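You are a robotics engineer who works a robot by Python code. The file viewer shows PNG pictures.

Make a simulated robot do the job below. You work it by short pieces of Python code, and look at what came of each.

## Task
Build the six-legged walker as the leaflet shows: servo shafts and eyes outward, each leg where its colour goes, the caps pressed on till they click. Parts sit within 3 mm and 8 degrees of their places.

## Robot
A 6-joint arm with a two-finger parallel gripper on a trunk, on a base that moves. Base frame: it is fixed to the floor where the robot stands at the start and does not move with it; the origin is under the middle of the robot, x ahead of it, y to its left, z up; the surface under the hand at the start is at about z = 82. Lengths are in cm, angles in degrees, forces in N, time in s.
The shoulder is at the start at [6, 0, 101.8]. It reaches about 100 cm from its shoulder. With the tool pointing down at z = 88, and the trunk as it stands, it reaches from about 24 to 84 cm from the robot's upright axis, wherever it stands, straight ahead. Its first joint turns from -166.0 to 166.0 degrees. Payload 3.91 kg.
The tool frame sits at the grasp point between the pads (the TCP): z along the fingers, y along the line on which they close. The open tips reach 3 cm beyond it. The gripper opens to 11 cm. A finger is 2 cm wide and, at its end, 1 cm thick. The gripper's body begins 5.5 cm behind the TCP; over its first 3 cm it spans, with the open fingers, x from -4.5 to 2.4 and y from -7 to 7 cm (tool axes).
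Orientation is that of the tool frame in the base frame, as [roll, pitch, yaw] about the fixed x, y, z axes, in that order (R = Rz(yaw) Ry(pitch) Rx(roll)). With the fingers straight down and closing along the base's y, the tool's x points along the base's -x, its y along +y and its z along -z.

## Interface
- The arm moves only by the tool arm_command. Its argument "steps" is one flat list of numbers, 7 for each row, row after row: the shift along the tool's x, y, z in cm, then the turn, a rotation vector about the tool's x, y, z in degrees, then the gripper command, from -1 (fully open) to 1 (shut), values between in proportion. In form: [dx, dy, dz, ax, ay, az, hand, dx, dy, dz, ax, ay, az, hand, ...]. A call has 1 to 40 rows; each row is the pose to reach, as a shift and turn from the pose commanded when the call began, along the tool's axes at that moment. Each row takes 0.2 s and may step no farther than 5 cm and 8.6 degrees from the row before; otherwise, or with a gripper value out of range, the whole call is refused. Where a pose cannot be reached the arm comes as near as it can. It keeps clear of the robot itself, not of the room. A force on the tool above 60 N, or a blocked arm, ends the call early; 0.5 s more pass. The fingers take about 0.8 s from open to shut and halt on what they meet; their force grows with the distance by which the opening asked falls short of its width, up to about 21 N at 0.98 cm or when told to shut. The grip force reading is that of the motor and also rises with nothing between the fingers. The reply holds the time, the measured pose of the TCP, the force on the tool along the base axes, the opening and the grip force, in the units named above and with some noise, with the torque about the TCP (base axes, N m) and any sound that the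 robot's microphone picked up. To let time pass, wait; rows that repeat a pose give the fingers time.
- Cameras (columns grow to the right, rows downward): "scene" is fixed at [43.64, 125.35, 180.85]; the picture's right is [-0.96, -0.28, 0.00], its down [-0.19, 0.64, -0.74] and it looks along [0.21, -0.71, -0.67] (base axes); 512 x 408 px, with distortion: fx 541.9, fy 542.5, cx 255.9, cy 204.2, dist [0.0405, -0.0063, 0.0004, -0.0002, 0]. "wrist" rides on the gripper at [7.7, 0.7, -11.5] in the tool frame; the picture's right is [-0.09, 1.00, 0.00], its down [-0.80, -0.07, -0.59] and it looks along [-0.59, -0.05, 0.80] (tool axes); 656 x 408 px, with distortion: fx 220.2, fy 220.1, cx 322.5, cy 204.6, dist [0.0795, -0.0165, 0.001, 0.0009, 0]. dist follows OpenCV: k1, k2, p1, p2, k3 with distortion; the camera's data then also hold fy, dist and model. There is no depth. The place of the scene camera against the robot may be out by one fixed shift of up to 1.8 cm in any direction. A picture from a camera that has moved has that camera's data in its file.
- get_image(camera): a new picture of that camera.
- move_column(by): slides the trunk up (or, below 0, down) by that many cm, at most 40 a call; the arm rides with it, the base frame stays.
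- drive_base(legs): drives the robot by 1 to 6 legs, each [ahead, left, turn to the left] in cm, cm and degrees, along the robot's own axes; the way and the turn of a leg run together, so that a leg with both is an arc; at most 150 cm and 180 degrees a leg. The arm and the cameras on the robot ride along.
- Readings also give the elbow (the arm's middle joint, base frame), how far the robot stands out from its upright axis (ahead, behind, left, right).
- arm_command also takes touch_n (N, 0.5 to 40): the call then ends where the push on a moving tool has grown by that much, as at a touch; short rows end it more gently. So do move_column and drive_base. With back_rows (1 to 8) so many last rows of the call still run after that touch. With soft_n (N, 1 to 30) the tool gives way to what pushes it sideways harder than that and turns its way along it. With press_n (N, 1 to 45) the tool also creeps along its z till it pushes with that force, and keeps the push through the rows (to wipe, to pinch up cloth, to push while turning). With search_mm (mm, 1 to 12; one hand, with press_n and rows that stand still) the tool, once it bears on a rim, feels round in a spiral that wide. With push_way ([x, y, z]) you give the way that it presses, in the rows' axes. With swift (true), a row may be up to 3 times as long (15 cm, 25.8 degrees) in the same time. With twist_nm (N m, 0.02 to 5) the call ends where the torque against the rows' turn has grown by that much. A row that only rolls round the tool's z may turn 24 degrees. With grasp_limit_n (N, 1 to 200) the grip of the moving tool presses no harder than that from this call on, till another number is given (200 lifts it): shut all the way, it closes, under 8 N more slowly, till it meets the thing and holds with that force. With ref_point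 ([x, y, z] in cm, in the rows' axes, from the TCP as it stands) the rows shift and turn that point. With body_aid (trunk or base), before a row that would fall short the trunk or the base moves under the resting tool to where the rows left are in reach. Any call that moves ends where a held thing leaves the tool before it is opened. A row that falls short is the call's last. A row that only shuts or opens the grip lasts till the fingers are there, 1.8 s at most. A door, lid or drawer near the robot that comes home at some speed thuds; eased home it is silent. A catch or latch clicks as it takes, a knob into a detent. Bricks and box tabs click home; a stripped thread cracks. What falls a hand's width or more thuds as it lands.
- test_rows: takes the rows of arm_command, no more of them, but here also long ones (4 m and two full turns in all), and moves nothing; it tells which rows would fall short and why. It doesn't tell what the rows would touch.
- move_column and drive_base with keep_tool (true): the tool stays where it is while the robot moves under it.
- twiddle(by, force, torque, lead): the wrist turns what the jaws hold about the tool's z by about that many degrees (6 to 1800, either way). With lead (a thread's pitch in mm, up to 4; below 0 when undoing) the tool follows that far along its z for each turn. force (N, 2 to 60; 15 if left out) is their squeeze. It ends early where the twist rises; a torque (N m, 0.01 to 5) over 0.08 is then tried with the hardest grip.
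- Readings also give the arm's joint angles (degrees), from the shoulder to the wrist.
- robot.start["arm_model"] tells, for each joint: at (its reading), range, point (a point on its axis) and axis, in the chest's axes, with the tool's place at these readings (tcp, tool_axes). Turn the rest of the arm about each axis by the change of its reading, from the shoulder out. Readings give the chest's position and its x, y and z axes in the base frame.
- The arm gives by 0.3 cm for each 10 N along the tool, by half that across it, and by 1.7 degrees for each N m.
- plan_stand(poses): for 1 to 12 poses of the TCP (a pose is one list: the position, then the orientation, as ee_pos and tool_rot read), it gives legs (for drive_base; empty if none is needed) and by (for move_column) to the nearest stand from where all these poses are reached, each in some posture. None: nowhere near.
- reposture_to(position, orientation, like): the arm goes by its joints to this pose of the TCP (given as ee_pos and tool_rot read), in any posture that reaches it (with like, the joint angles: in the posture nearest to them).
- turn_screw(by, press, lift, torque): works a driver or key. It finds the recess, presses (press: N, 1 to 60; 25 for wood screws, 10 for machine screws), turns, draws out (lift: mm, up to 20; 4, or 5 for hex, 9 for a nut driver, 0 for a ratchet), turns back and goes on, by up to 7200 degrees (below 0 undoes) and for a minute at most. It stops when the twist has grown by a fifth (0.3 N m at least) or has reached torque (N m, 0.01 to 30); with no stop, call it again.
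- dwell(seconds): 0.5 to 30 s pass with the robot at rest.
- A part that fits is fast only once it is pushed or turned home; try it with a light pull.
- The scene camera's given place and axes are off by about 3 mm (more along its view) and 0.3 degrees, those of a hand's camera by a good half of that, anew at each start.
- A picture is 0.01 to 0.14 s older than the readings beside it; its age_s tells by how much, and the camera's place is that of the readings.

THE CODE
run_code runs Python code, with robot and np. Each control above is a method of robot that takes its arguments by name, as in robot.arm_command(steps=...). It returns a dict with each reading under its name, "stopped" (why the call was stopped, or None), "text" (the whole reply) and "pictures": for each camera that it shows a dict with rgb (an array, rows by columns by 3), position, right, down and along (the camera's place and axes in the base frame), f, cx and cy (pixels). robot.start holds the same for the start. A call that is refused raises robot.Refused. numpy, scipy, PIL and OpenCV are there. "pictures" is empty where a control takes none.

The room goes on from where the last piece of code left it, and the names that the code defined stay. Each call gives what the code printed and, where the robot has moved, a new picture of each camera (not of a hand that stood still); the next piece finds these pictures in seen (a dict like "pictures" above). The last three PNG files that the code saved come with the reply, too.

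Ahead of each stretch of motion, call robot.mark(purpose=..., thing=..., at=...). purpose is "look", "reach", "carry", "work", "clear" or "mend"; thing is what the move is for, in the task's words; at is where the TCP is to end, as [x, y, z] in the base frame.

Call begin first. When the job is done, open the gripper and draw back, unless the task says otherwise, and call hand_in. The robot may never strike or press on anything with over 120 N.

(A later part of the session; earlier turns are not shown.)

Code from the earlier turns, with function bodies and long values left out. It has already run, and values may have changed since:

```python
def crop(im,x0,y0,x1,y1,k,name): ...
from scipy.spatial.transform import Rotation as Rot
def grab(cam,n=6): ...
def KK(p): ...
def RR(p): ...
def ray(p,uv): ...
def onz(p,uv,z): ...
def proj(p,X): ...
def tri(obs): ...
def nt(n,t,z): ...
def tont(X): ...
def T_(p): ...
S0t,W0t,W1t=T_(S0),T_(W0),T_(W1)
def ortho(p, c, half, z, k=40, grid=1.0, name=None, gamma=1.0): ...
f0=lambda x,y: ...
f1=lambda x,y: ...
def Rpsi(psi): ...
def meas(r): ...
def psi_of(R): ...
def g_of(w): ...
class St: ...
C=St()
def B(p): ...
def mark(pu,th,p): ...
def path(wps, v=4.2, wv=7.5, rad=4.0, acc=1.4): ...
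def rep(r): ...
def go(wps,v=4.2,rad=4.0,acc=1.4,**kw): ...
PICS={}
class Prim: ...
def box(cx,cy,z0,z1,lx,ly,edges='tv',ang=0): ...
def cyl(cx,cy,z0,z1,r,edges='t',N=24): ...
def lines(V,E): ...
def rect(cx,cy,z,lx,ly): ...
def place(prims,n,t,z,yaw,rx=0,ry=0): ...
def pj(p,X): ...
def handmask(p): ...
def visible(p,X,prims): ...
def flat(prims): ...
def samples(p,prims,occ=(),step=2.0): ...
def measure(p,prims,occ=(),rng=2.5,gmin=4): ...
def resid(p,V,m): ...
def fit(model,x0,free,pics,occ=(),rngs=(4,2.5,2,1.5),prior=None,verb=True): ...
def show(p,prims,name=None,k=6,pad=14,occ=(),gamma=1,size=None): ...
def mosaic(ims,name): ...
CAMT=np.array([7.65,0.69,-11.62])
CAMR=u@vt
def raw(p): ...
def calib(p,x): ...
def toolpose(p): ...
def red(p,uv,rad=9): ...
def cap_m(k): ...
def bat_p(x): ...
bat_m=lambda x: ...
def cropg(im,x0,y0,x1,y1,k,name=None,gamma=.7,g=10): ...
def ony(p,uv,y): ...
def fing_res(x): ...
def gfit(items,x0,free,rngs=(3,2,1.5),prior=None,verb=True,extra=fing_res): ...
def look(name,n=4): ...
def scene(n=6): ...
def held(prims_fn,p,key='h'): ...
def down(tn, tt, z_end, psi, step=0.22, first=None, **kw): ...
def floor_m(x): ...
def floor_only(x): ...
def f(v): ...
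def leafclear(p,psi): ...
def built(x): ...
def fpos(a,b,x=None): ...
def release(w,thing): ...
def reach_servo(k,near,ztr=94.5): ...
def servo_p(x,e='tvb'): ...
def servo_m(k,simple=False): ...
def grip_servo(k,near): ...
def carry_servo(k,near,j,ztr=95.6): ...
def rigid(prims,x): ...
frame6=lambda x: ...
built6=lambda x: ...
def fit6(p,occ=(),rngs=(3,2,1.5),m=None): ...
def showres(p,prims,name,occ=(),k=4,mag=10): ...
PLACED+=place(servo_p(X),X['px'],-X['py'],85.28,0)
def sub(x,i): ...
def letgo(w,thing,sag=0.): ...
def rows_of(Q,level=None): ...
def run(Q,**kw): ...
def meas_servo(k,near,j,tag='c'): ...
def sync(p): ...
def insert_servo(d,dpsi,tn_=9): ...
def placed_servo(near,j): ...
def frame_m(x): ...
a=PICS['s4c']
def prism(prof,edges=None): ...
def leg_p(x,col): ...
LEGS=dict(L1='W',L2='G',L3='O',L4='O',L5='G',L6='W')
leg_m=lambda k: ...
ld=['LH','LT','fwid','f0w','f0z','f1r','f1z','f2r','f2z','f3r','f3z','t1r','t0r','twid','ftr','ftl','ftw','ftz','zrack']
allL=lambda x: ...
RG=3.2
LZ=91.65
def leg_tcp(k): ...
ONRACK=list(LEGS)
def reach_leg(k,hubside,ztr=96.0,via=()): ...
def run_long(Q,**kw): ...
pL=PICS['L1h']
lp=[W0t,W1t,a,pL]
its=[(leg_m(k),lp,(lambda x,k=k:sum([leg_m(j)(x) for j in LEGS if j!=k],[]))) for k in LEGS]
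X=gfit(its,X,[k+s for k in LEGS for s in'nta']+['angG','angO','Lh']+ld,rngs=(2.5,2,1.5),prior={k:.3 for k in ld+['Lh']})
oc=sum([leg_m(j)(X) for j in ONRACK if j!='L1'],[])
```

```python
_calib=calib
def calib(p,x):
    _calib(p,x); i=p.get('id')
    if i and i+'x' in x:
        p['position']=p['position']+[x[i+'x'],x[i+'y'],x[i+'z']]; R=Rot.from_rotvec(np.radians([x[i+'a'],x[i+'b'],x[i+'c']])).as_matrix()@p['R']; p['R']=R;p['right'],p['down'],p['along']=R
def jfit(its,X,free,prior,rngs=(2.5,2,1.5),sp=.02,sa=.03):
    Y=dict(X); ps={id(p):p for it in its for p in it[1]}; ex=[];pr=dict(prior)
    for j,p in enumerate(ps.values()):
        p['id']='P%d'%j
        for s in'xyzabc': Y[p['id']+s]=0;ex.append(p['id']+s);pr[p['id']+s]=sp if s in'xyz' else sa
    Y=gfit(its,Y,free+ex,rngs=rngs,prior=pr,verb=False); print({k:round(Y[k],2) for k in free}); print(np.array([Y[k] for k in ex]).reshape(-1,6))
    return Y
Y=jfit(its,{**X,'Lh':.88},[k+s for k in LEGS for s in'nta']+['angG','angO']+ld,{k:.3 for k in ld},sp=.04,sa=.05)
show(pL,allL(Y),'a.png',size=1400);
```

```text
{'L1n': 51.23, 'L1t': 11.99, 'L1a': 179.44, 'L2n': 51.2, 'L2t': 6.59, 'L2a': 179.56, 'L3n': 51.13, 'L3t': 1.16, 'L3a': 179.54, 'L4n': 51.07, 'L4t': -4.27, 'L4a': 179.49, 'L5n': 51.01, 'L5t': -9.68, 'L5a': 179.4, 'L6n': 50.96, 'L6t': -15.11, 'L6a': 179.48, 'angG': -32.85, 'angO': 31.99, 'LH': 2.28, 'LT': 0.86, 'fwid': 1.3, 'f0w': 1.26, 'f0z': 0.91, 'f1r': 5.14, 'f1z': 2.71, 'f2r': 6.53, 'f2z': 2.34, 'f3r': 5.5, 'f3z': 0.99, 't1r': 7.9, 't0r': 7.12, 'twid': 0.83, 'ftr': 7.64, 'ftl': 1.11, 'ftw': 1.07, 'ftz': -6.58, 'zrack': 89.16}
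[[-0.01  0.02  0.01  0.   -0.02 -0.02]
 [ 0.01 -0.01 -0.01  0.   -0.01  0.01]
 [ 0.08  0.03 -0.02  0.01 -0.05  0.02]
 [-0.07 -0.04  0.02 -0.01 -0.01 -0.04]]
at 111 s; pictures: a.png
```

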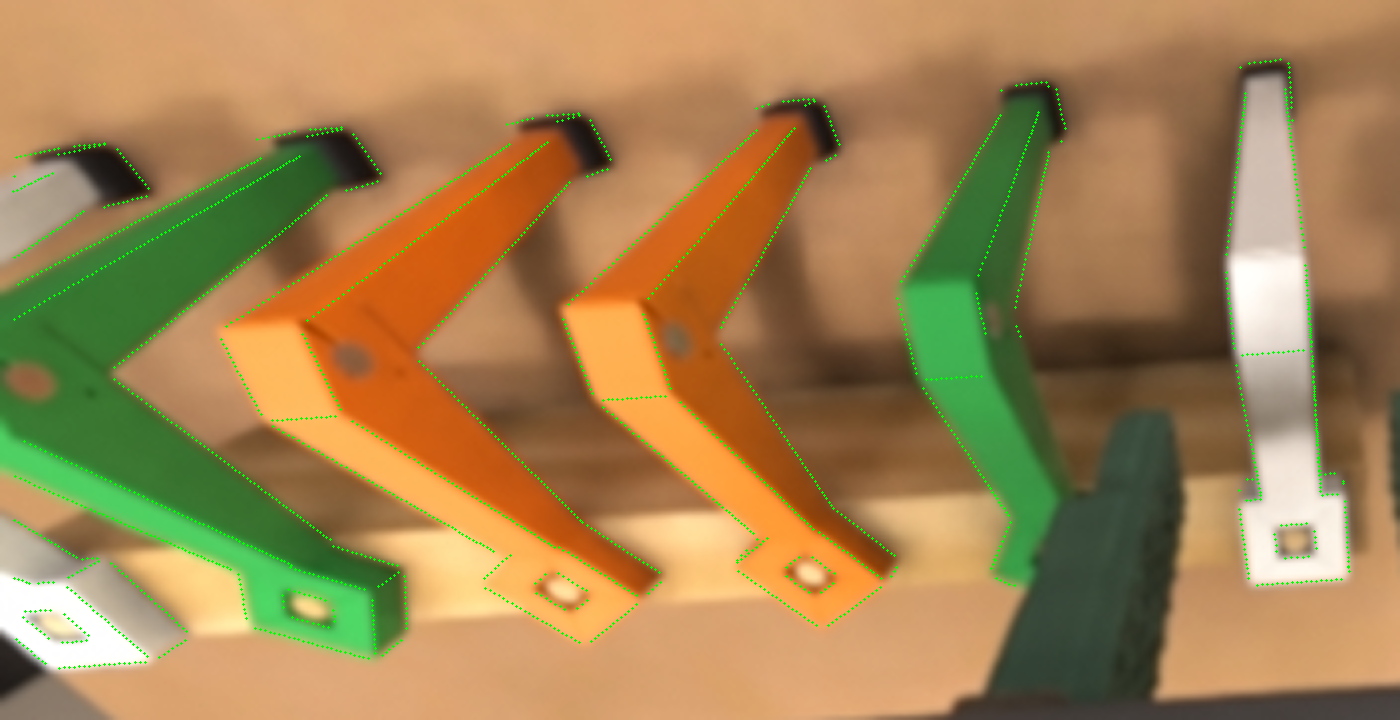

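```python
X.update({k:Y[k] for k in ld+[k+s for k in LEGS for s in'nta']}); X.update(angG=-32.4,angO=32.4,Lh=.88,LH=2.25)
for q in lp: q.pop('id',None); calib(q,X)
def reach_fit(k,p):
    oc=sum([leg_m(j)(X) for j in ONRACK if j!=k],[])
    Y=fit(leg_m(k),X,[k+'n',k+'t',k+'a'],[p],occ=oc,rngs=(5,3,2,1.5)); return Y
X=reach_fit('L1',pL)
def grip_leg(k,hubside):
    ps=X[k+'a']-(360 if hubside else 180); q=leg_tcp(k); g=(*q,LZ); mark('reach','leg',g)
    Q=path([(*q,C.p[2]-.8,ps,C.w),(*g,ps,C.w)],v=2.5,rad=1,acc=1.0)
    r=run(np.vstack([Q,[*g,ps,0]])); p=look(k+'g')
    ok=1.0<r['opening']<1.5
    if ok:
        Y=reach_fit(k,p); P,R=toolpose(p); C.inhand=R.T@(np.array([Y[k+'n'],Y[k+'t'],X['zrack']])-P); C.ia=Y[k+'a']-C.psi; print('in hand',C.inhand,C.ia)
        show(p,leg_m(k)(Y),'b.png',size=800); ONRACK.remove(k)
    return ok
ZSEAT=85.28+X['SH']+X['bh']; ZPIN=ZSEAT+X['qh']+X['ph']; print(ZSEAT,ZPIN)
def leg_goal(k,near,j,hubside,F=None):
    F=F or X; q=fpos((-1 if near else 1)*(X['px']+X['so']),j*X['py'],F); d=(180 if near else 0)+F['yaw']-X['ang'+LEGS[k]]
    return q,(d-(0 if hubside else 180)+180)%360-180
def carry_leg(k,near,j,hubside,wps):
    q,ps=leg_goal(k,near,j,hubside); o=Rpsi(ps)@C.inhand
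    h=(q[0]-o[0],q[1]-o[1],ZPIN+.5-o[2]); mark('carry','leg',(h[0],h[1],ZSEAT-o[2]))
    Q=path(wps(h,ps)+[(*h,ps,0)],rad=2.0); print(len(Q)); run_long(Q)
    return meas_leg(k,near,j,hubside)
def meas_leg(k,near,j,hubside,tag='c'):
    p=look(k+tag); P,R=toolpose(p); o=P+R@C.inhand
    H=dict(X); H.update(hn=o[0],ht=o[1],hz=o[2],ha=C.psi+(0 if hubside else 180),hrx=0,hry=0)
    hm=held(lambda x:leg_p(x,LEGS[k]),p); H=fit(hm,H,['hn','ht','hz','ha','hry'],[p],prior=dict(hz=.02,ha=.5,hry=.2),rngs=(3,2,1.5))
    def bm(x): return built6(x)
    F=fit(bm,X,['n','t','yaw','fdz','frx','fry'],[p],occ=hm(H),rngs=(3,2,1.5),prior=dict(fdz=.05,frx=.1,fry=.1))
    q,ps=leg_goal(k,near,j,hubside,F)
    d1=q-[H['hn'],H['ht']];d2=q-o[:2]; print('correction',d1,'by grasp',d2,'dpsi %.2f'%(ps-C.psi),'leg yaw in hand %.2f'%((H['ha']-C.psi+90)%180-90))
    show(p,built6(F)+hm(H),'a.png',size=1300)
    return (d1+d2)/2,F,H
if grip_leg('L1',False):
    d,F,H=carry_leg('L1',True,0,False,lambda h,ps:[(C.p[0],C.p[1],94.8,C.psi,0),(h[0]-1.5,C.p[1]+8,94.8,ps,0),(h[0],h[1],94.8,ps,0)])
```

```text
{'L1n': 51.313, 'L1t': 12.027, 'L1a': 179.473} n 196 mad 0.14
88.92226781597927 90.59089709112193
t=112.6 tcp [48.12 12.07 91.69] psi -0.7 tilt [-0.1  0.1] F [ 0.46 -0.78  0.2 ] Tq [ 0.02 -0.04  0.02] open 1.11 gf 20.6 stop None
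   >> joints allow a turn about the tool's z of: [200.0, -140.0]
sync: actual-cmd [-0.   -0.01 -0.15] dpsi -0.13 tilt [-0.22  0.04]
{'L1n': 51.152, 'L1t': 12.03, 'L1a': 179.635} n 125 mad 0.34
in hand [-3.05  0.02  2.33] 180.2947178983881
10
t=115.7 tcp [42.88 35.08 93.58] psi -0.7 tilt [-0.1  0.1] F [-0.52  0.42 -0.3 ] Tq [-0.04  0.01  0.02] open 1.1 gf 21.1 stop None
   >> joints allow a turn about the tool's z of: [180.0, -160.0]
sync: actual-cmd [-0.09  0.03  0.09] dpsi -0.12 tilt [-0.09 -0.08]
{'hn': 45.944, 'ht': 35.073, 'hz': 91.023, 'ha': 179.732, 'hry': 0.218} n 136 mad 0.33
{'n': 51.375, 't': 34.941, 'yaw': -0.504, 'fdz': -0.073, 'frx': -0.445, 'fry': -0.133} n 436 mad 0.32
correction [-0.07 -0.08] by grasp [ 0.03 -0.08] dpsi 0.19 leg yaw in hand 0.43
at 116 s; pictures: scene, wrist, b.png, a.png
```

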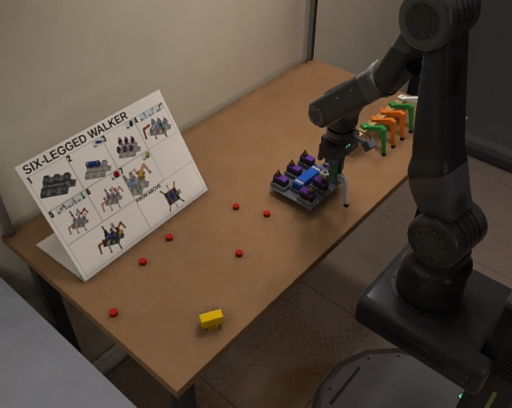

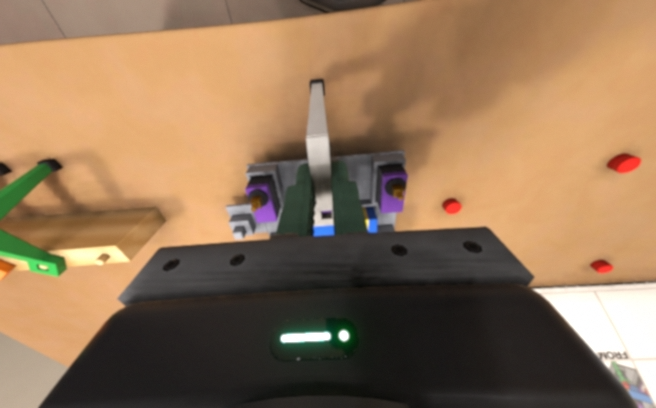

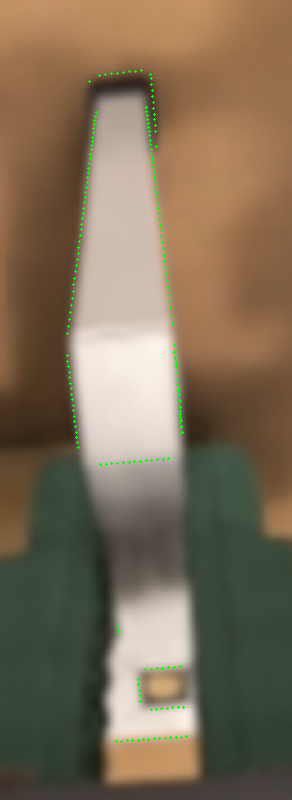

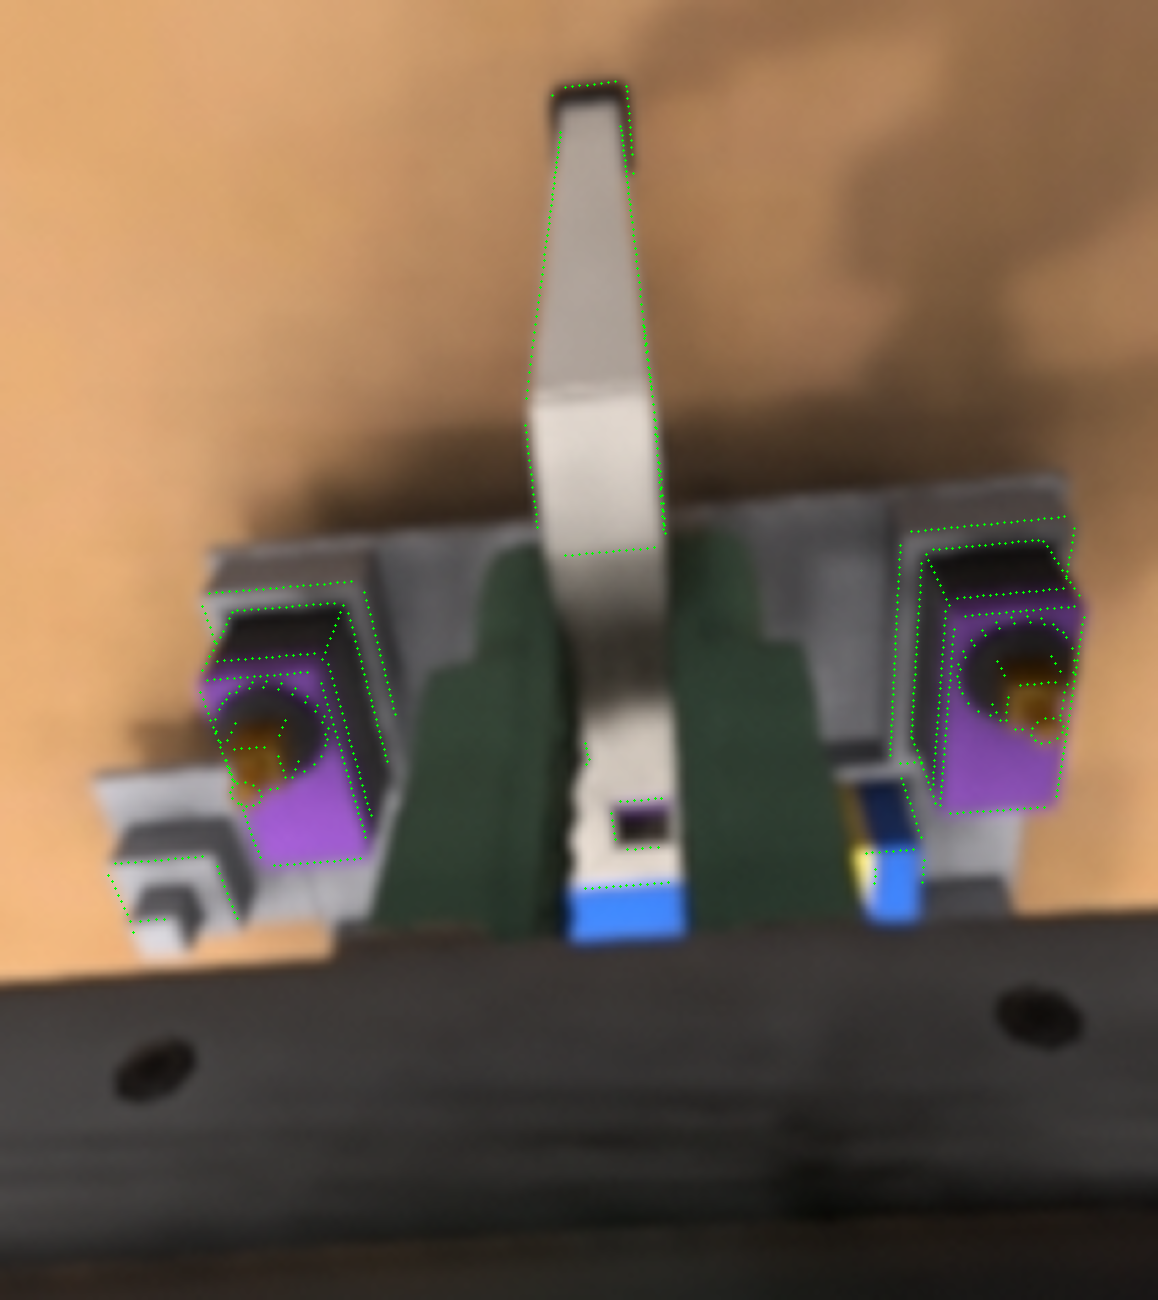

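```python
def localize(p,prims,occ=(),sp=.06,sa=.06,rngs=(3,2,1.5)):
    p['id']='Q'; Y={**X,**{'Q'+s:0 for s in'xyzabc'}}
    Y=gfit([((lambda x:prims),[p],(lambda x:occ))],Y,['Q'+s for s in'xyzabc'],rngs=rngs,prior={'Q'+s:(sp if s in'xyz' else sa) for s in'xyzabc'},extra=lambda y:np.zeros(0))
    p.pop('id'); return truepose(p)
def truepose(p):
    Rw=Rot.from_rotvec(np.radians([X['wa'],X['wb'],X['wc']])).as_matrix()@CAMR; Rt=p['R'].T@Rw
    return p['position']-Rt@(CAMT+[X['wx'],X['wy'],X['wz']]),Rt
def inhand_leg(k,p):
    oth=sum([leg_m(j)(X) for j in ONRACK if j!=k],[])
    P,R=localize(p,oth+(built(X) if len(oth)<6 else []),occ=leg_m(k)(X)); Y=fit(leg_m(k),X,[k+'n',k+'t',k+'a'],[p],occ=oth)
    ih=R.T@(np.array([Y[k+'n'],Y[k+'t'],X['zrack']])-P); print('in hand',ih,'tilt',np.degrees(R[:2,2])); return ih,R
pg=PICS['L1g']; ih,R=inhand_leg('L1',pg)
C.inhand=ih; d,F,H=meas_leg('L1',True,0,False)
# seated servos against the model
for j in(-1,0,1):
    pp=PICS['s1c'] if j<1 else PICS['L1c']; 
    if j==0: pp=PICS['s1c']
    Fq=fit6(pp,held(servo_p,pp)({**X,'hn':46.7,'ht':41,'hz':87.1,'ha':180})) if pp is PICS['s1c'] else F
    q=fpos(-X['px'],j*X['py'],Fq); Z={**X,'hn':q[0],'ht':q[1],'hz':85.28+Fq['fdz'],'ha':179.5}
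    Z2=fit(lambda x:place(servo_p(x),x['hn'],x['ht'],x['hz'],x['ha']),Z,['hn','ht','ha'],[pp],occ=frame6(Fq),verb=False); print(j,[round(Z2[s]-Z[s],2) for s in('hn','ht','ha')])
```

```text
{'Qx': 0.0, 'Qy': 0.03, 'Qz': 0.12, 'Qa': 0.05, 'Qb': 0.0, 'Qc': -0.05} n 1217 mad 0.21
{'L1n': 51.232, 'L1t': 12.057, 'L1a': 179.617} n 126 mad 0.23
in hand [-3.12  0.01  2.46] tilt [-0.18  0.06]
sync: actual-cmd [0. 0. 0.] dpsi 0.00 tilt [-0.09 -0.08]
{'hn': 45.945, 'ht': 35.075, 'hz': 91.018, 'ha': 179.744, 'hry': 0.208} n 136 mad 0.31
{'n': 51.376, 't': 34.941, 'yaw': -0.503, 'fdz': -0.074, 'frx': -0.45, 'fry': -0.144} n 432 mad 0.32
correction [-0.07 -0.09] by grasp [-0.04 -0.07] dpsi 0.19 leg yaw in hand 0.44
{'n': 51.416, 't': 34.939, 'yaw': -0.55, 'fdz': -0.072, 'frx': -0.122, 'fry': 0.332} n 293 mad 0.20
-1 [np.float64(-0.0), np.float64(0.03), -0.06]
{'n': 51.416, 't': 34.939, 'yaw': -0.55, 'fdz': -0.072, 'frx': -0.122, 'fry': 0.332} n 293 mad 0.20
0 [np.float64(0.02), np.float64(0.03), -0.66]
1 [np.float64(-0.06), np.float64(0.01), 0.01]
at 116 s; pictures: a.png
```

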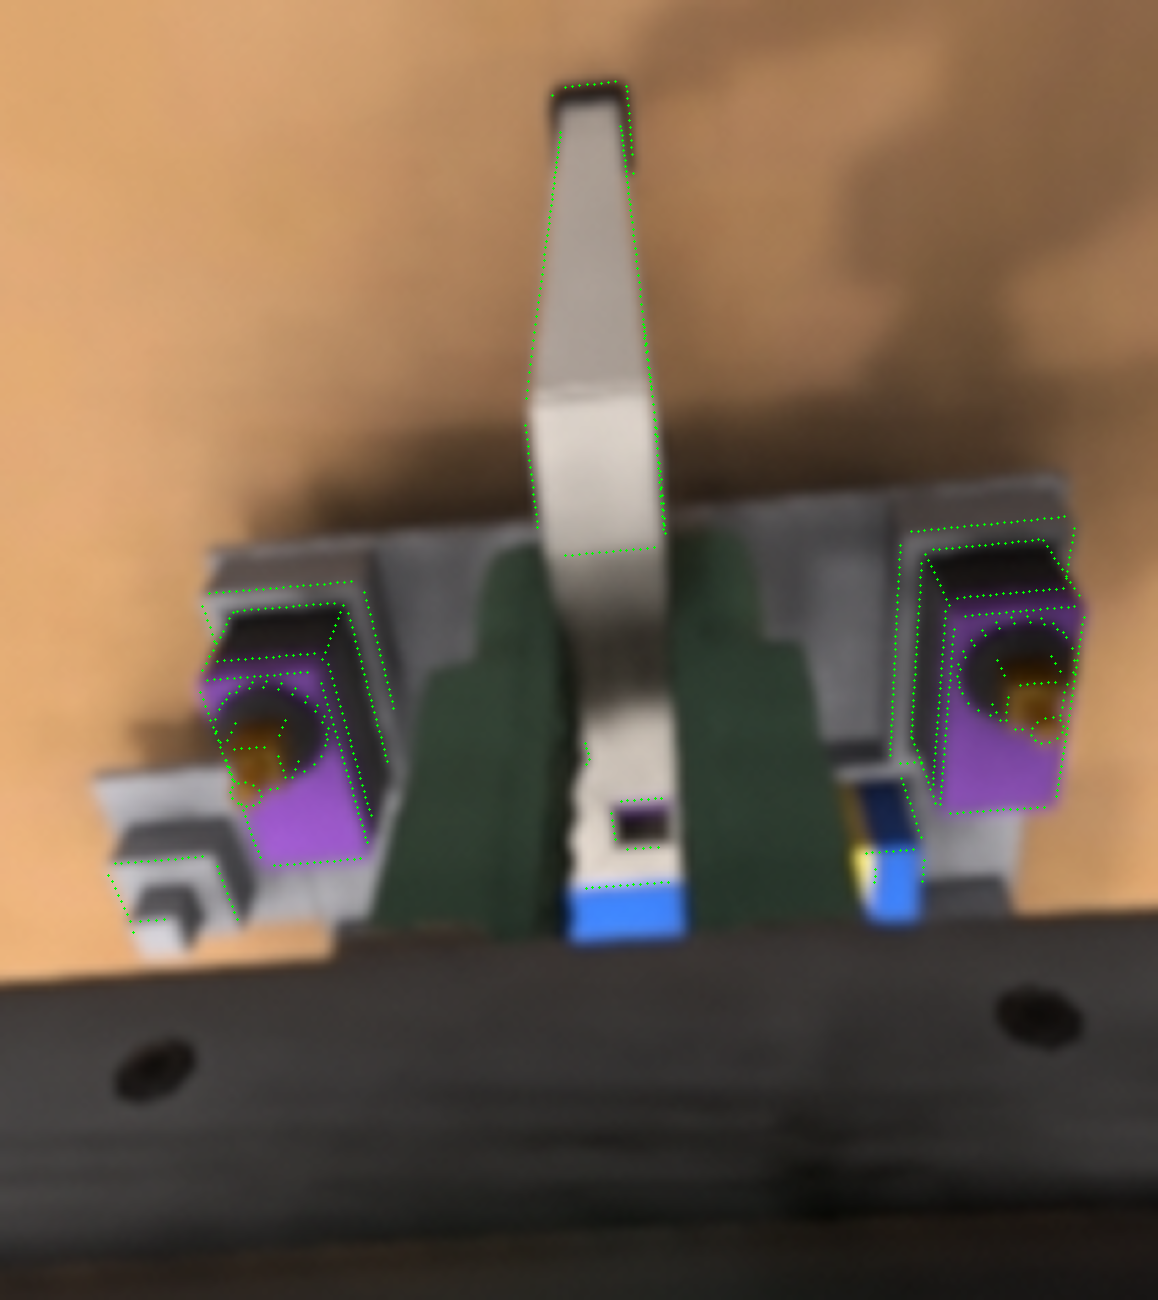

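```python
def insert_leg(d,dpsi,tn_=6):
    tn,tt=C.p[0]+d[0],C.p[1]+d[1]; zs=89.1+C.inhand[2]; ps=C.psi+dpsi
    sh=(Rpsi(C.psi)-Rpsi(ps))@C.inhand; tn+=sh[0];tt+=sh[1]
    mark('carry','leg',(tn,tt,zs)); z0=C.p[2]
    r=run([[tn,tt,z,ps,0] for z in [z0-.1,z0-.25]+list(np.arange(z0-.45,zs-.7,-.2))],touch_n=tn_); p=look('ins'); zb=C.p[2]-C.inhand[2]; print('hub bottom at %.2f'%zb); return zb,p
zb,p=insert_leg((-.03,-.05),.1)
cropg(p['rgb'],240,60,420,250,6,'a.png');
```

```text
t=118.9 tcp [42.96 35.06 91.79] psi -0.2 tilt [0.  0.1] F [1.69 0.88 1.8 ] Tq [ 0.02 -0.07  0.  ] open 1.1 gf 20.5 stop stopped in row 13: the force on the tool changed by as much as was asked; the commanded pose now lies on the row's line, as far along as the tool got
   >> joints allow a turn about the tool's z of: [180.0, -160.0]
   >> stopped in row 13: the force on the tool changed by as much as was asked; the commanded pose now lies on the row's line, as far along as the tool got
sync: actual-cmd [-0.16 -0.15 -0.29] dpsi 0.44 tilt [-0.04  0.06]
hub bottom at 89.04
at 119 s; pictures: scene, wrist, a.png
```

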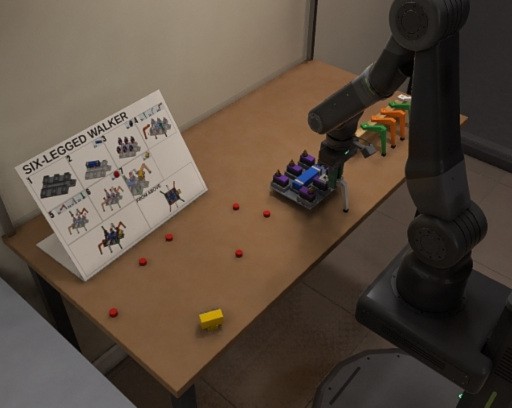

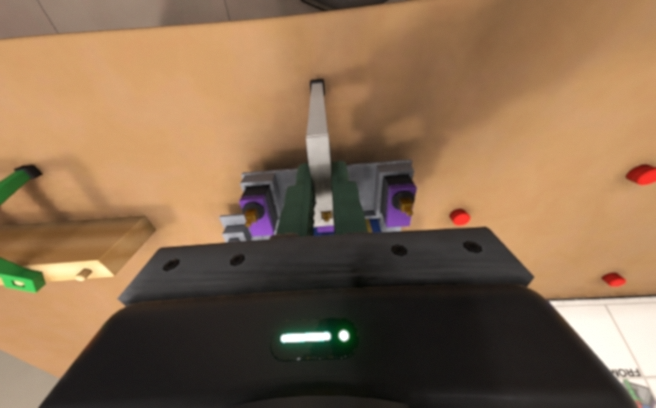

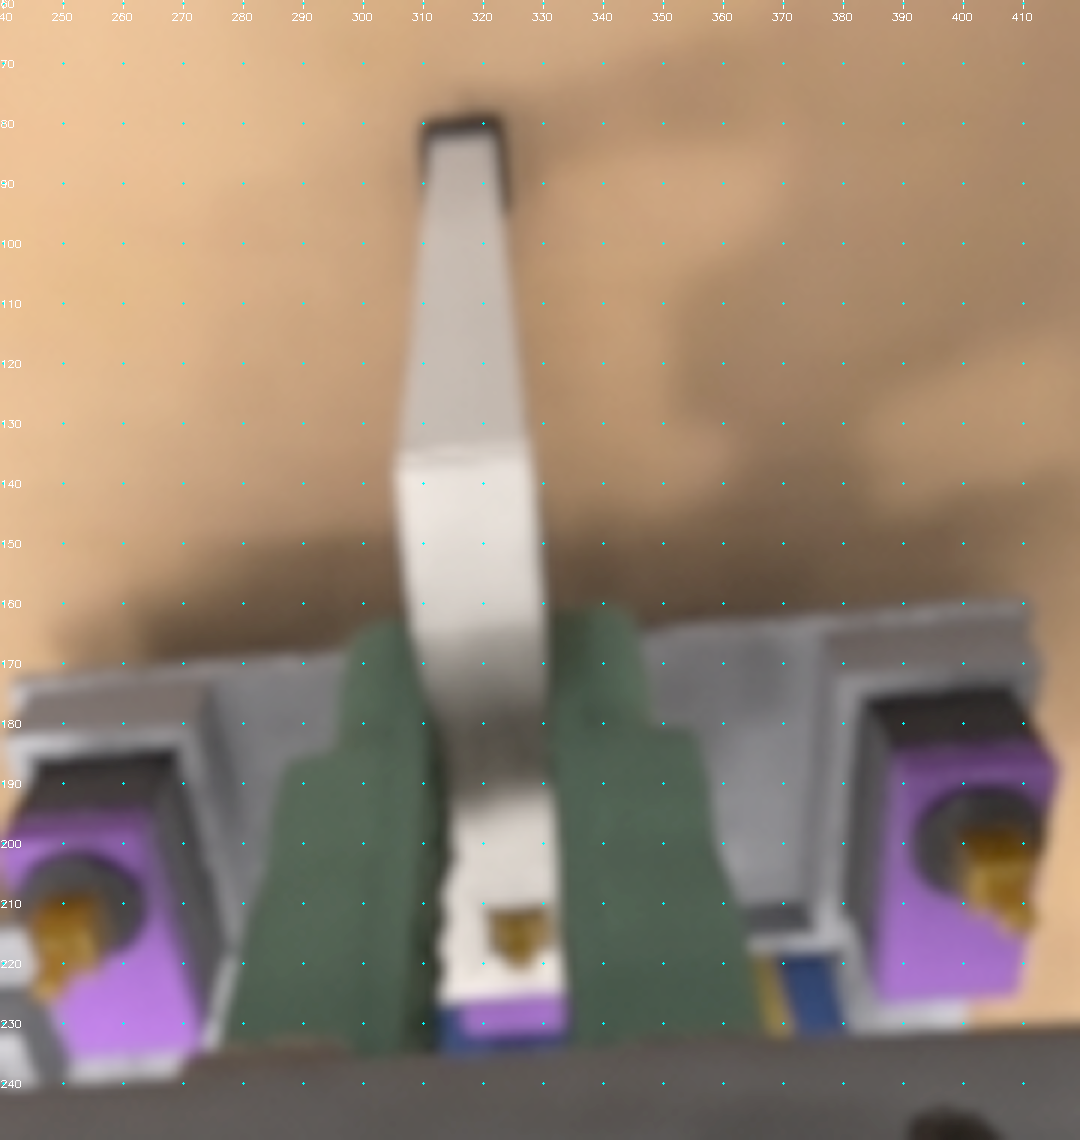

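```python
def seat_height(p,k):
    P,R=toolpose(p); o=P+R@C.inhand; hub=place(leg_p(X,LEGS[k]),*o,C.psi+(180 if C.inhand[0]<0 else 0))
    P,R=localize(p,built(X),occ=hub); o=P+R@C.inhand; print('true hub bottom',o); C.p=P; return o[2]
z=seat_height(p,'L1')
def placed_leg(k,near,j,z=89.15): PLACED.extend(place(leg_p(X,LEGS[k]),(-1 if near else 1)*(X['px']+X['so']),j*X['py'],z,(180 if near else 0)-X['ang'+LEGS[k]]))
def reach_leg(k,hubside,ztr=96.0,via=()):
    ps=X[k+'a']-(360 if hubside else 180); q=leg_tcp(k); mark('reach','leg',(*q,LZ))
    Q=path([(C.p[0],C.p[1],ztr,C.psi,C.w),*via,(*q,ztr,ps,3.6),(*q,94.3,ps,3.6)],rad=2.5)
    run_long(Q)
    p=look(k+'h'); Y=reach_fit(k,p)
    print('moved vs estimate',[round(Y[k+s]-X[k+s],2) for s in'nta']); C.leg=Y
    show(p,leg_m(k)(Y),'a.png',size=800); return p
def grip_leg(k,hubside):
    Y=C.leg; ps=Y[k+'a']-(360 if hubside else 180); a=np.radians(Y[k+'a']); q=np.array([Y[k+'n']+RG*np.cos(a),Y[k+'t']+RG*np.sin(a)]); g=(*q,LZ); mark('reach','leg',g)
    Q=path([(*q,C.p[2]-.8,ps,C.w),(*g,ps,C.w)],v=2.5,rad=1,acc=1.0)
    r=run(np.vstack([Q,[*g,ps,0]])); p=look(k+'g')
    ok=1.0<r['opening']<1.5
    if ok:
        C.inhand,R=inhand_leg(k,p); show(p,leg_m(k)(X),'b.png',size=800); ONRACK.remove(k)
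    return ok
if z<89.35:
    placed_leg('L1',True,0); letgo(3.6,'leg'); p=reach_leg('L2',False)
```

```text
{'Qx': 0.06, 'Qy': 0.1, 'Qz': 0.1, 'Qa': 0.02, 'Qb': -0.04, 'Qc': -0.06} n 420 mad 0.35
true hub bottom [45.98 35.02 89.14]
t=119.6 tcp [42.77 35.   91.5 ] psi -0.2 tilt [0.  0.1] F [-0.23 -0.22  0.3 ] Tq [0.02 0.01 0.01] open 3.57 gf 0.1 stop None
   >> mean force: [0.4, 0.11, 1.11]
   >> joints allow a turn about the tool's z of: [180.0, -160.0]
t=122.9 tcp [47.82  6.7  94.24] psi -0.7 tilt [0.3 0.2] F [-0.45 -0.21 -0.3 ] Tq [ 0.   -0.01 -0.04] open 3.57 gf 0.1 stop None
   >> joints allow a turn about the tool's z of: [210.0, -130.0]
sync: actual-cmd [-0.24 -0.03 -0.09] dpsi -0.20 tilt [0.22 0.07]
{'L2n': 51.208, 'L2t': 6.549, 'L2a': 179.474} n 195 mad 0.48
moved vs estimate [0.01, -0.04, -0.09]
at 123 s; pictures: scene, wrist, a.png
```

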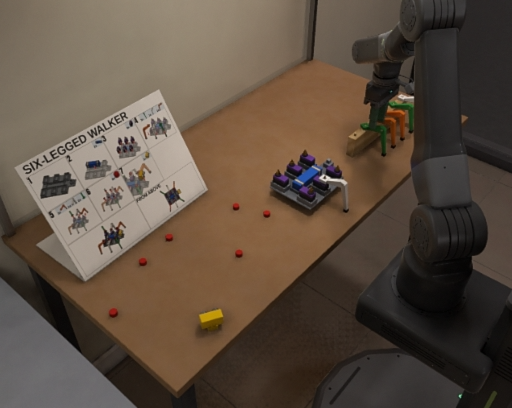

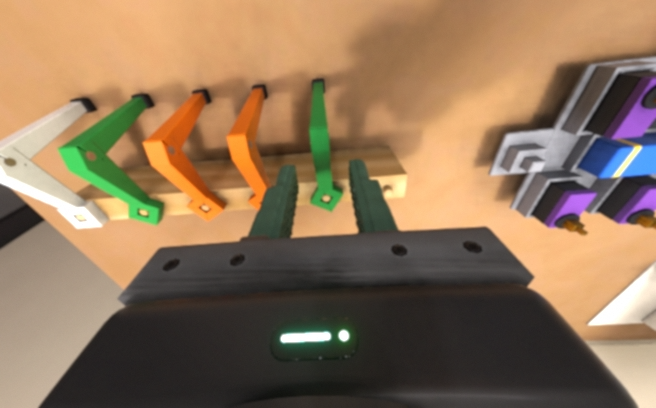

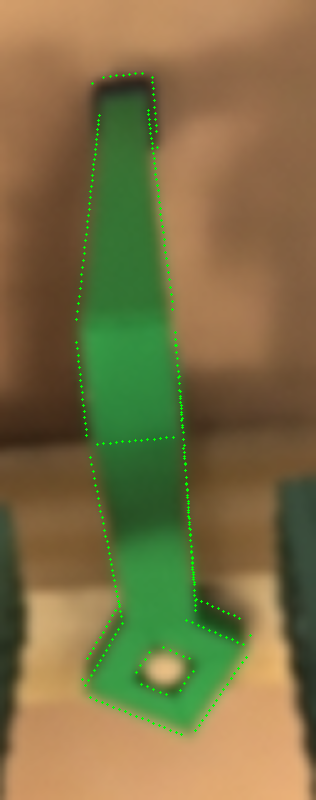

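```python
ZSEAT=89.12
if grip_leg('L2',False):
    d,F,H=carry_leg('L2',True,-1,False,lambda h,ps:[(C.p[0],C.p[1],94.8,C.psi,0),(h[0],h[1],94.8,ps,0)])
```

```text
t=124.9 tcp [48.04  6.62 91.77] psi -0.7 tilt [0.2 0.3] F [ 0.18  0.08 -0.1 ] Tq [-0.    0.01 -0.02] open 1.12 gf 21.2 stop None
   >> joints allow a turn about the tool's z of: [210.0, -130.0]
sync: actual-cmd [ 0.02 -0.06 -0.02] dpsi -0.14 tilt [0.07 0.1 ]
{'Qx': -0.01, 'Qy': 0.03, 'Qz': 0.09, 'Qa': 0.02, 'Qb': -0.11, 'Qc': -0.08} n 1218 mad 0.25
{'L2n': 51.201, 'L2t': 6.562, 'L2a': 179.451} n 111 mad 0.52
in hand [-3.17  0.01  2.57] tilt [0.1  0.24]
9
t=127.8 tcp [43.27 27.39 93.84] psi 31.7 tilt [0.22 0.02] F [ 0.29 -0.64 -0.5 ] Tq [-0.04  0.01 -0.01] open 1.12 gf 21.0 stop None
   >> joints allow a turn about the tool's z of: [220.0, -120.0]
sync: actual-cmd [0.08 0.1  0.04] dpsi -0.03 tilt [ 0.29 -0.01]
{'hn': 46.046, 'ht': 29.155, 'hz': 90.948, 'ha': 211.862, 'hry': -0.061} n 117 mad 0.46
{'n': 51.515, 't': 34.988, 'yaw': -0.265, 'fdz': -0.024, 'frx': 0.171, 'fry': -0.243} n 356 mad 0.26
correction [-0.06 -0.16] by grasp [ 0.02 -0.14] dpsi 0.35 leg yaw in hand 0.08
at 128 s; pictures: scene, wrist, b.png, a.png
```

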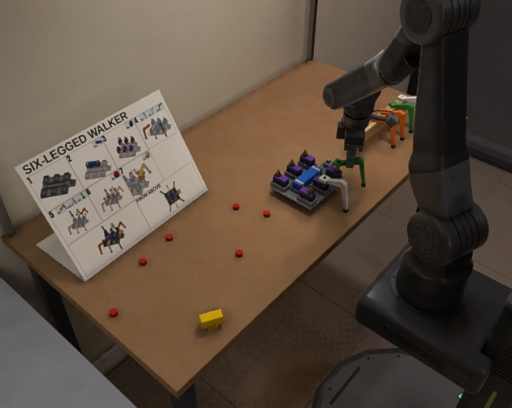

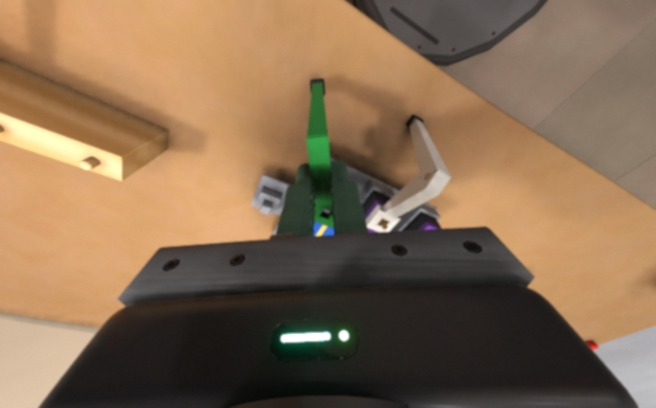

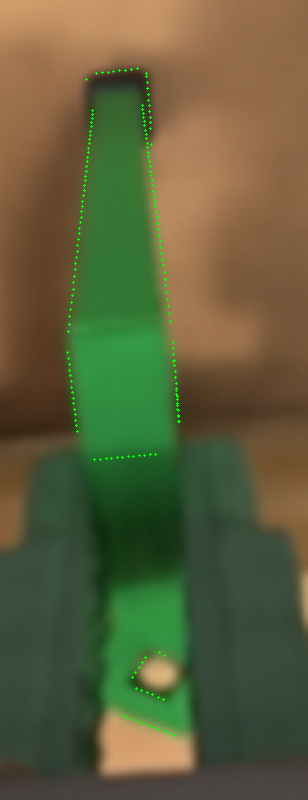

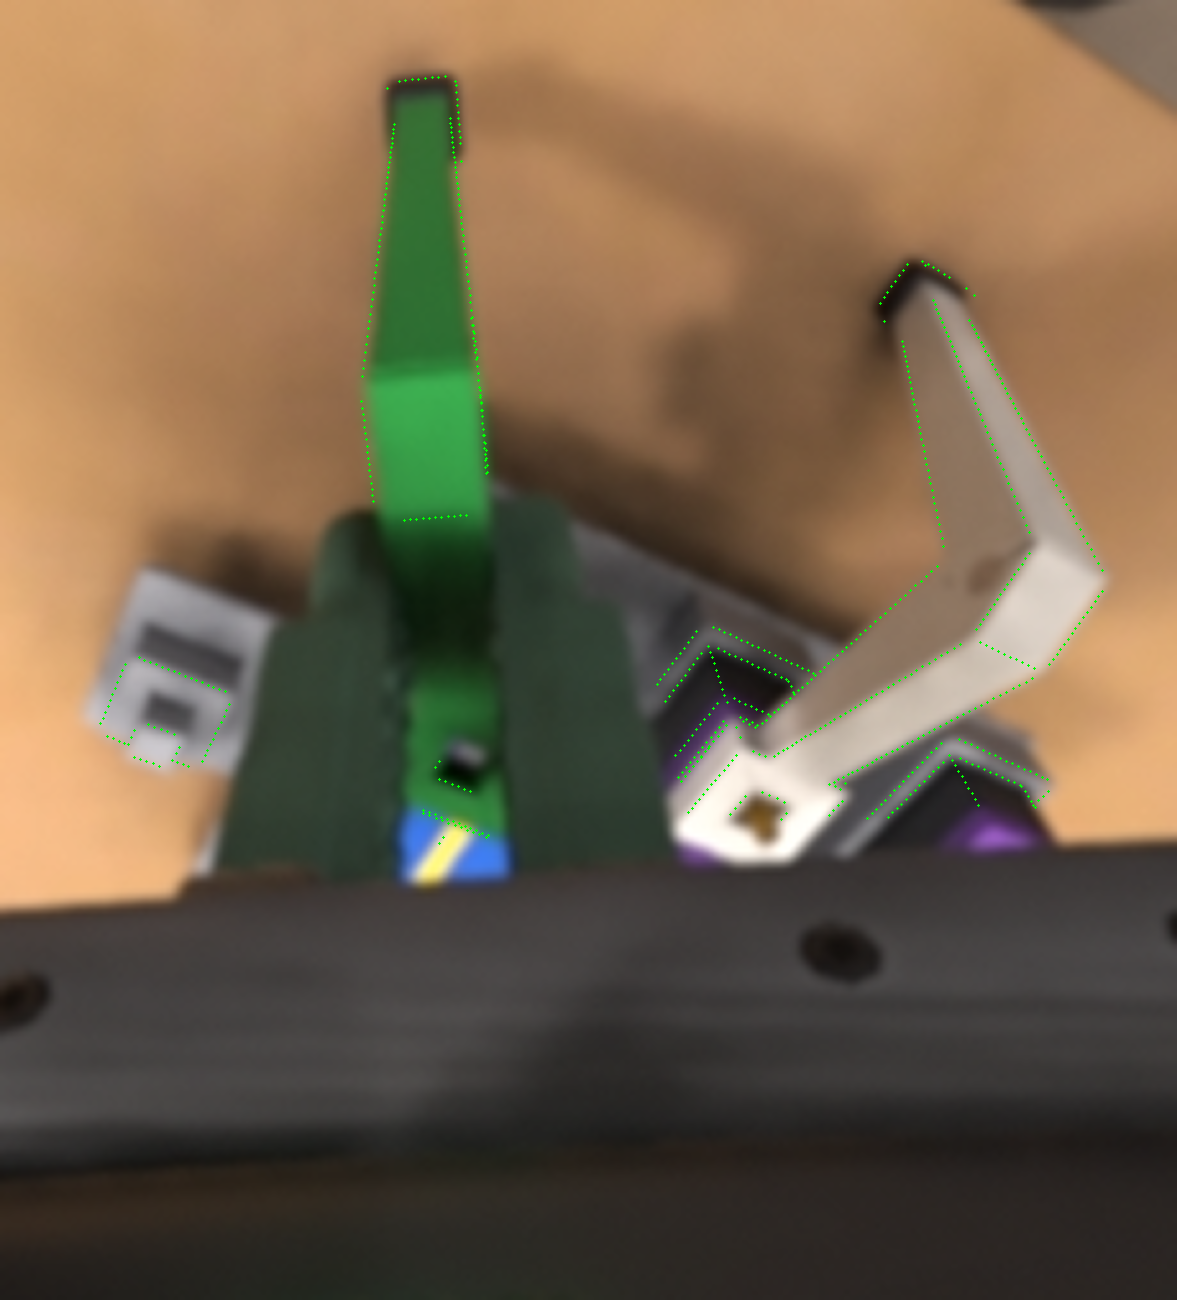

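```python
NFIX=len(PLACED)-5
def fixed(x): return frame_m(x)+place(PLACED[:NFIX],x['n'],x['t'],0,x['yaw'])
def loose(x): return place(PLACED[NFIX:],x['n'],x['t'],0,x['yaw']) if len(PLACED)>NFIX else []
p=PICS['L2c']; P,R=toolpose(p); o=P+R@C.inhand; hl=place(leg_p(X,'G'),*o,C.psi+180)
F2=fit(lambda x:rigid(fixed(x),x),X,['n','t','yaw','fdz','frx','fry'],[p],occ=hl+loose(X),rngs=(3,2,1.5),prior=dict(fdz=.05,frx=.1,fry=.1,yaw=.1))
d2=leg_goal('L2',True,-1,False,F2)[0]-o[:2]; print(d2)
dd=(d2+np.array([.02,-.14]))/2+[0,.03]
zb,p=insert_leg(dd,.1); z=seat_height(p,'L2'); cropg(p['rgb'],240,60,420,250,6,'a.png');
```

```text
{'n': 51.504, 't': 34.983, 'yaw': -0.484, 'fdz': -0.024, 'frx': -0.036, 'fry': -0.04} n 139 mad 0.20
[-0.01 -0.12]
t=131.0 tcp [43.22 27.32 91.75] psi 32.2 tilt [0.12 0.19] F [-0.32  0.95  2.  ] Tq [ 0.04 -0.01  0.04] open 1.12 gf 21.2 stop stopped in row 14: the force on the tool changed by as much as was asked; the commanded pose now lies on the row's line, as far along as the tool got
   >> joints allow a turn about the tool's z of: [220.0, -120.0]
   >> stopped in row 14: the force on the tool changed by as much as was asked; the commanded pose now lies on the row's line, as far along as the tool got
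sync: actual-cmd [ 0.1  -0.09 -0.07] dpsi 0.41 tilt [0.22 0.06]
hub bottom at 89.11
{'Qx': -0.08, 'Qy': 0.1, 'Qz': 0.07, 'Qa': -0.03, 'Qb': -0.05, 'Qc': -0.08} n 301 mad 0.22
true hub bottom [45.9  29.04 89.19]
at 131 s; pictures: scene, wrist, a.png
```

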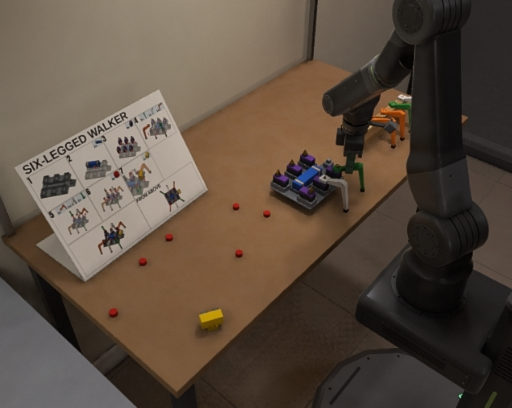

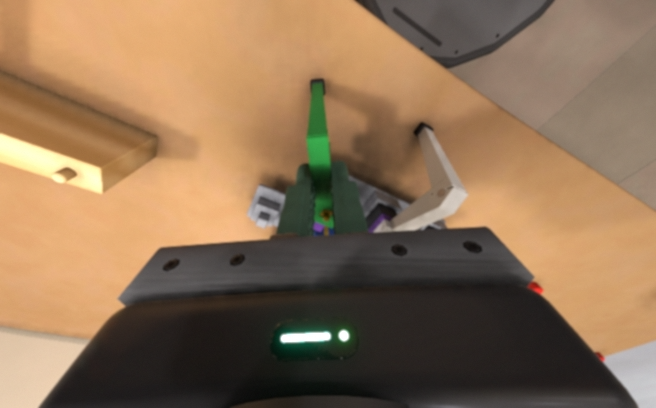

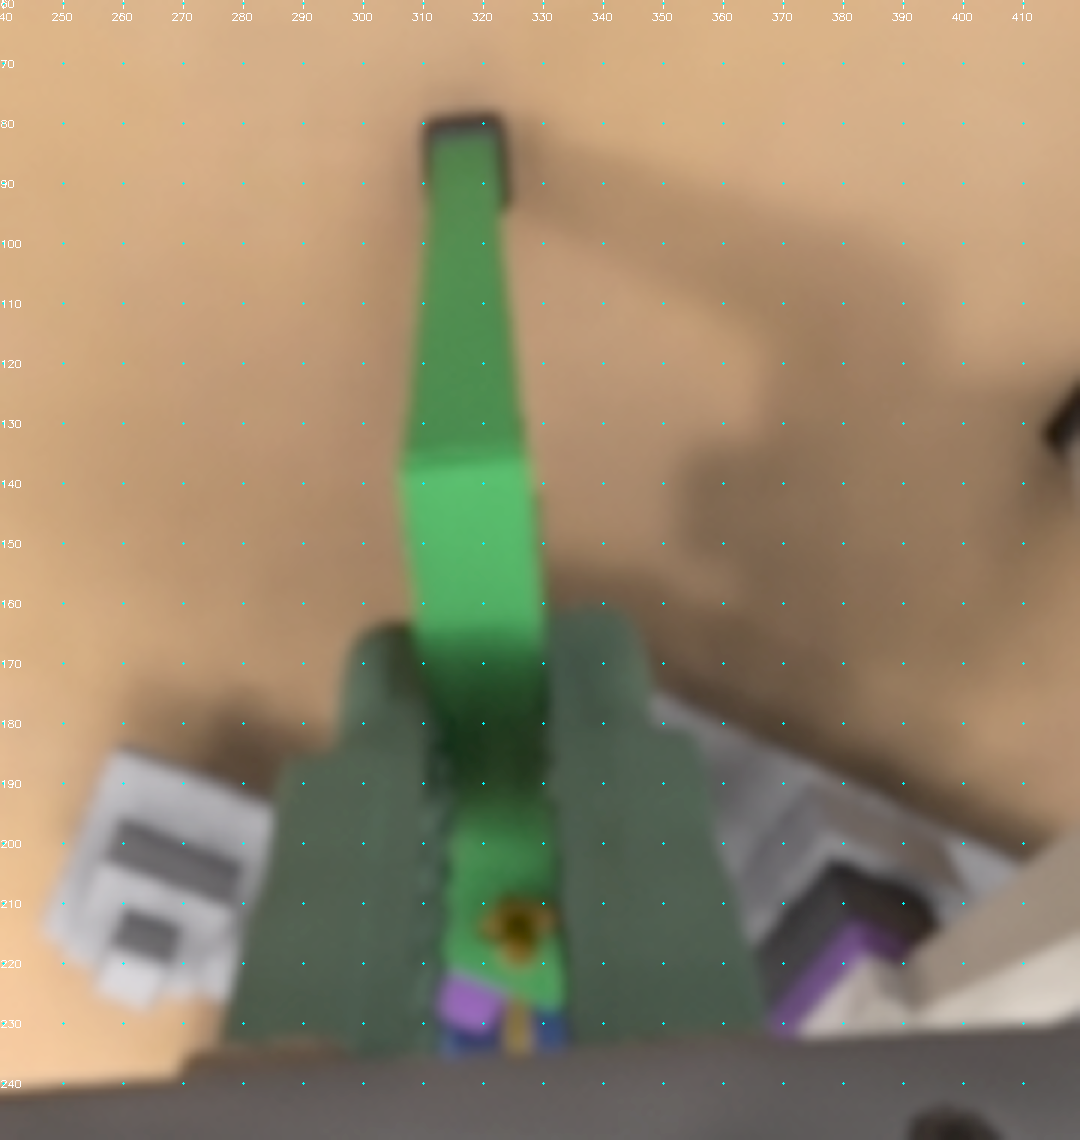

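```python
placed_leg('L2',True,-1); letgo(3.6,'leg'); p=reach_leg('L3',False)
```

```text
t=131.8 tcp [43.22 27.35 91.7 ] psi 32.2 tilt [0.06 0.28] F [ 0.13 -0.05 -0.2 ] Tq [-0.01 -0.    0.01] open 3.62 gf 0.0 stop None
   >> mean force: [-0.16, 0.03, 0.85]
   >> joints allow a turn about the tool's z of: [220.0, -120.0]
t=134.5 tcp [47.74  1.13 94.33] psi -0.6 tilt [0.1 0.1] F [-0.09 -0.04  0.2 ] Tq [ 0.01 -0.02  0.02] open 3.62 gf 0.0 stop None
   >> joints allow a turn about the tool's z of: [210.0, -130.0]
sync: actual-cmd [-0.07 -0.1  -0.01] dpsi -0.10 tilt [0.04 0.01]
{'L3n': 51.178, 'L3t': 1.108, 'L3a': 179.407} n 203 mad 0.42
moved vs estimate [0.05, -0.05, -0.13]
at 134 s; pictures: scene, wrist, a.png
```

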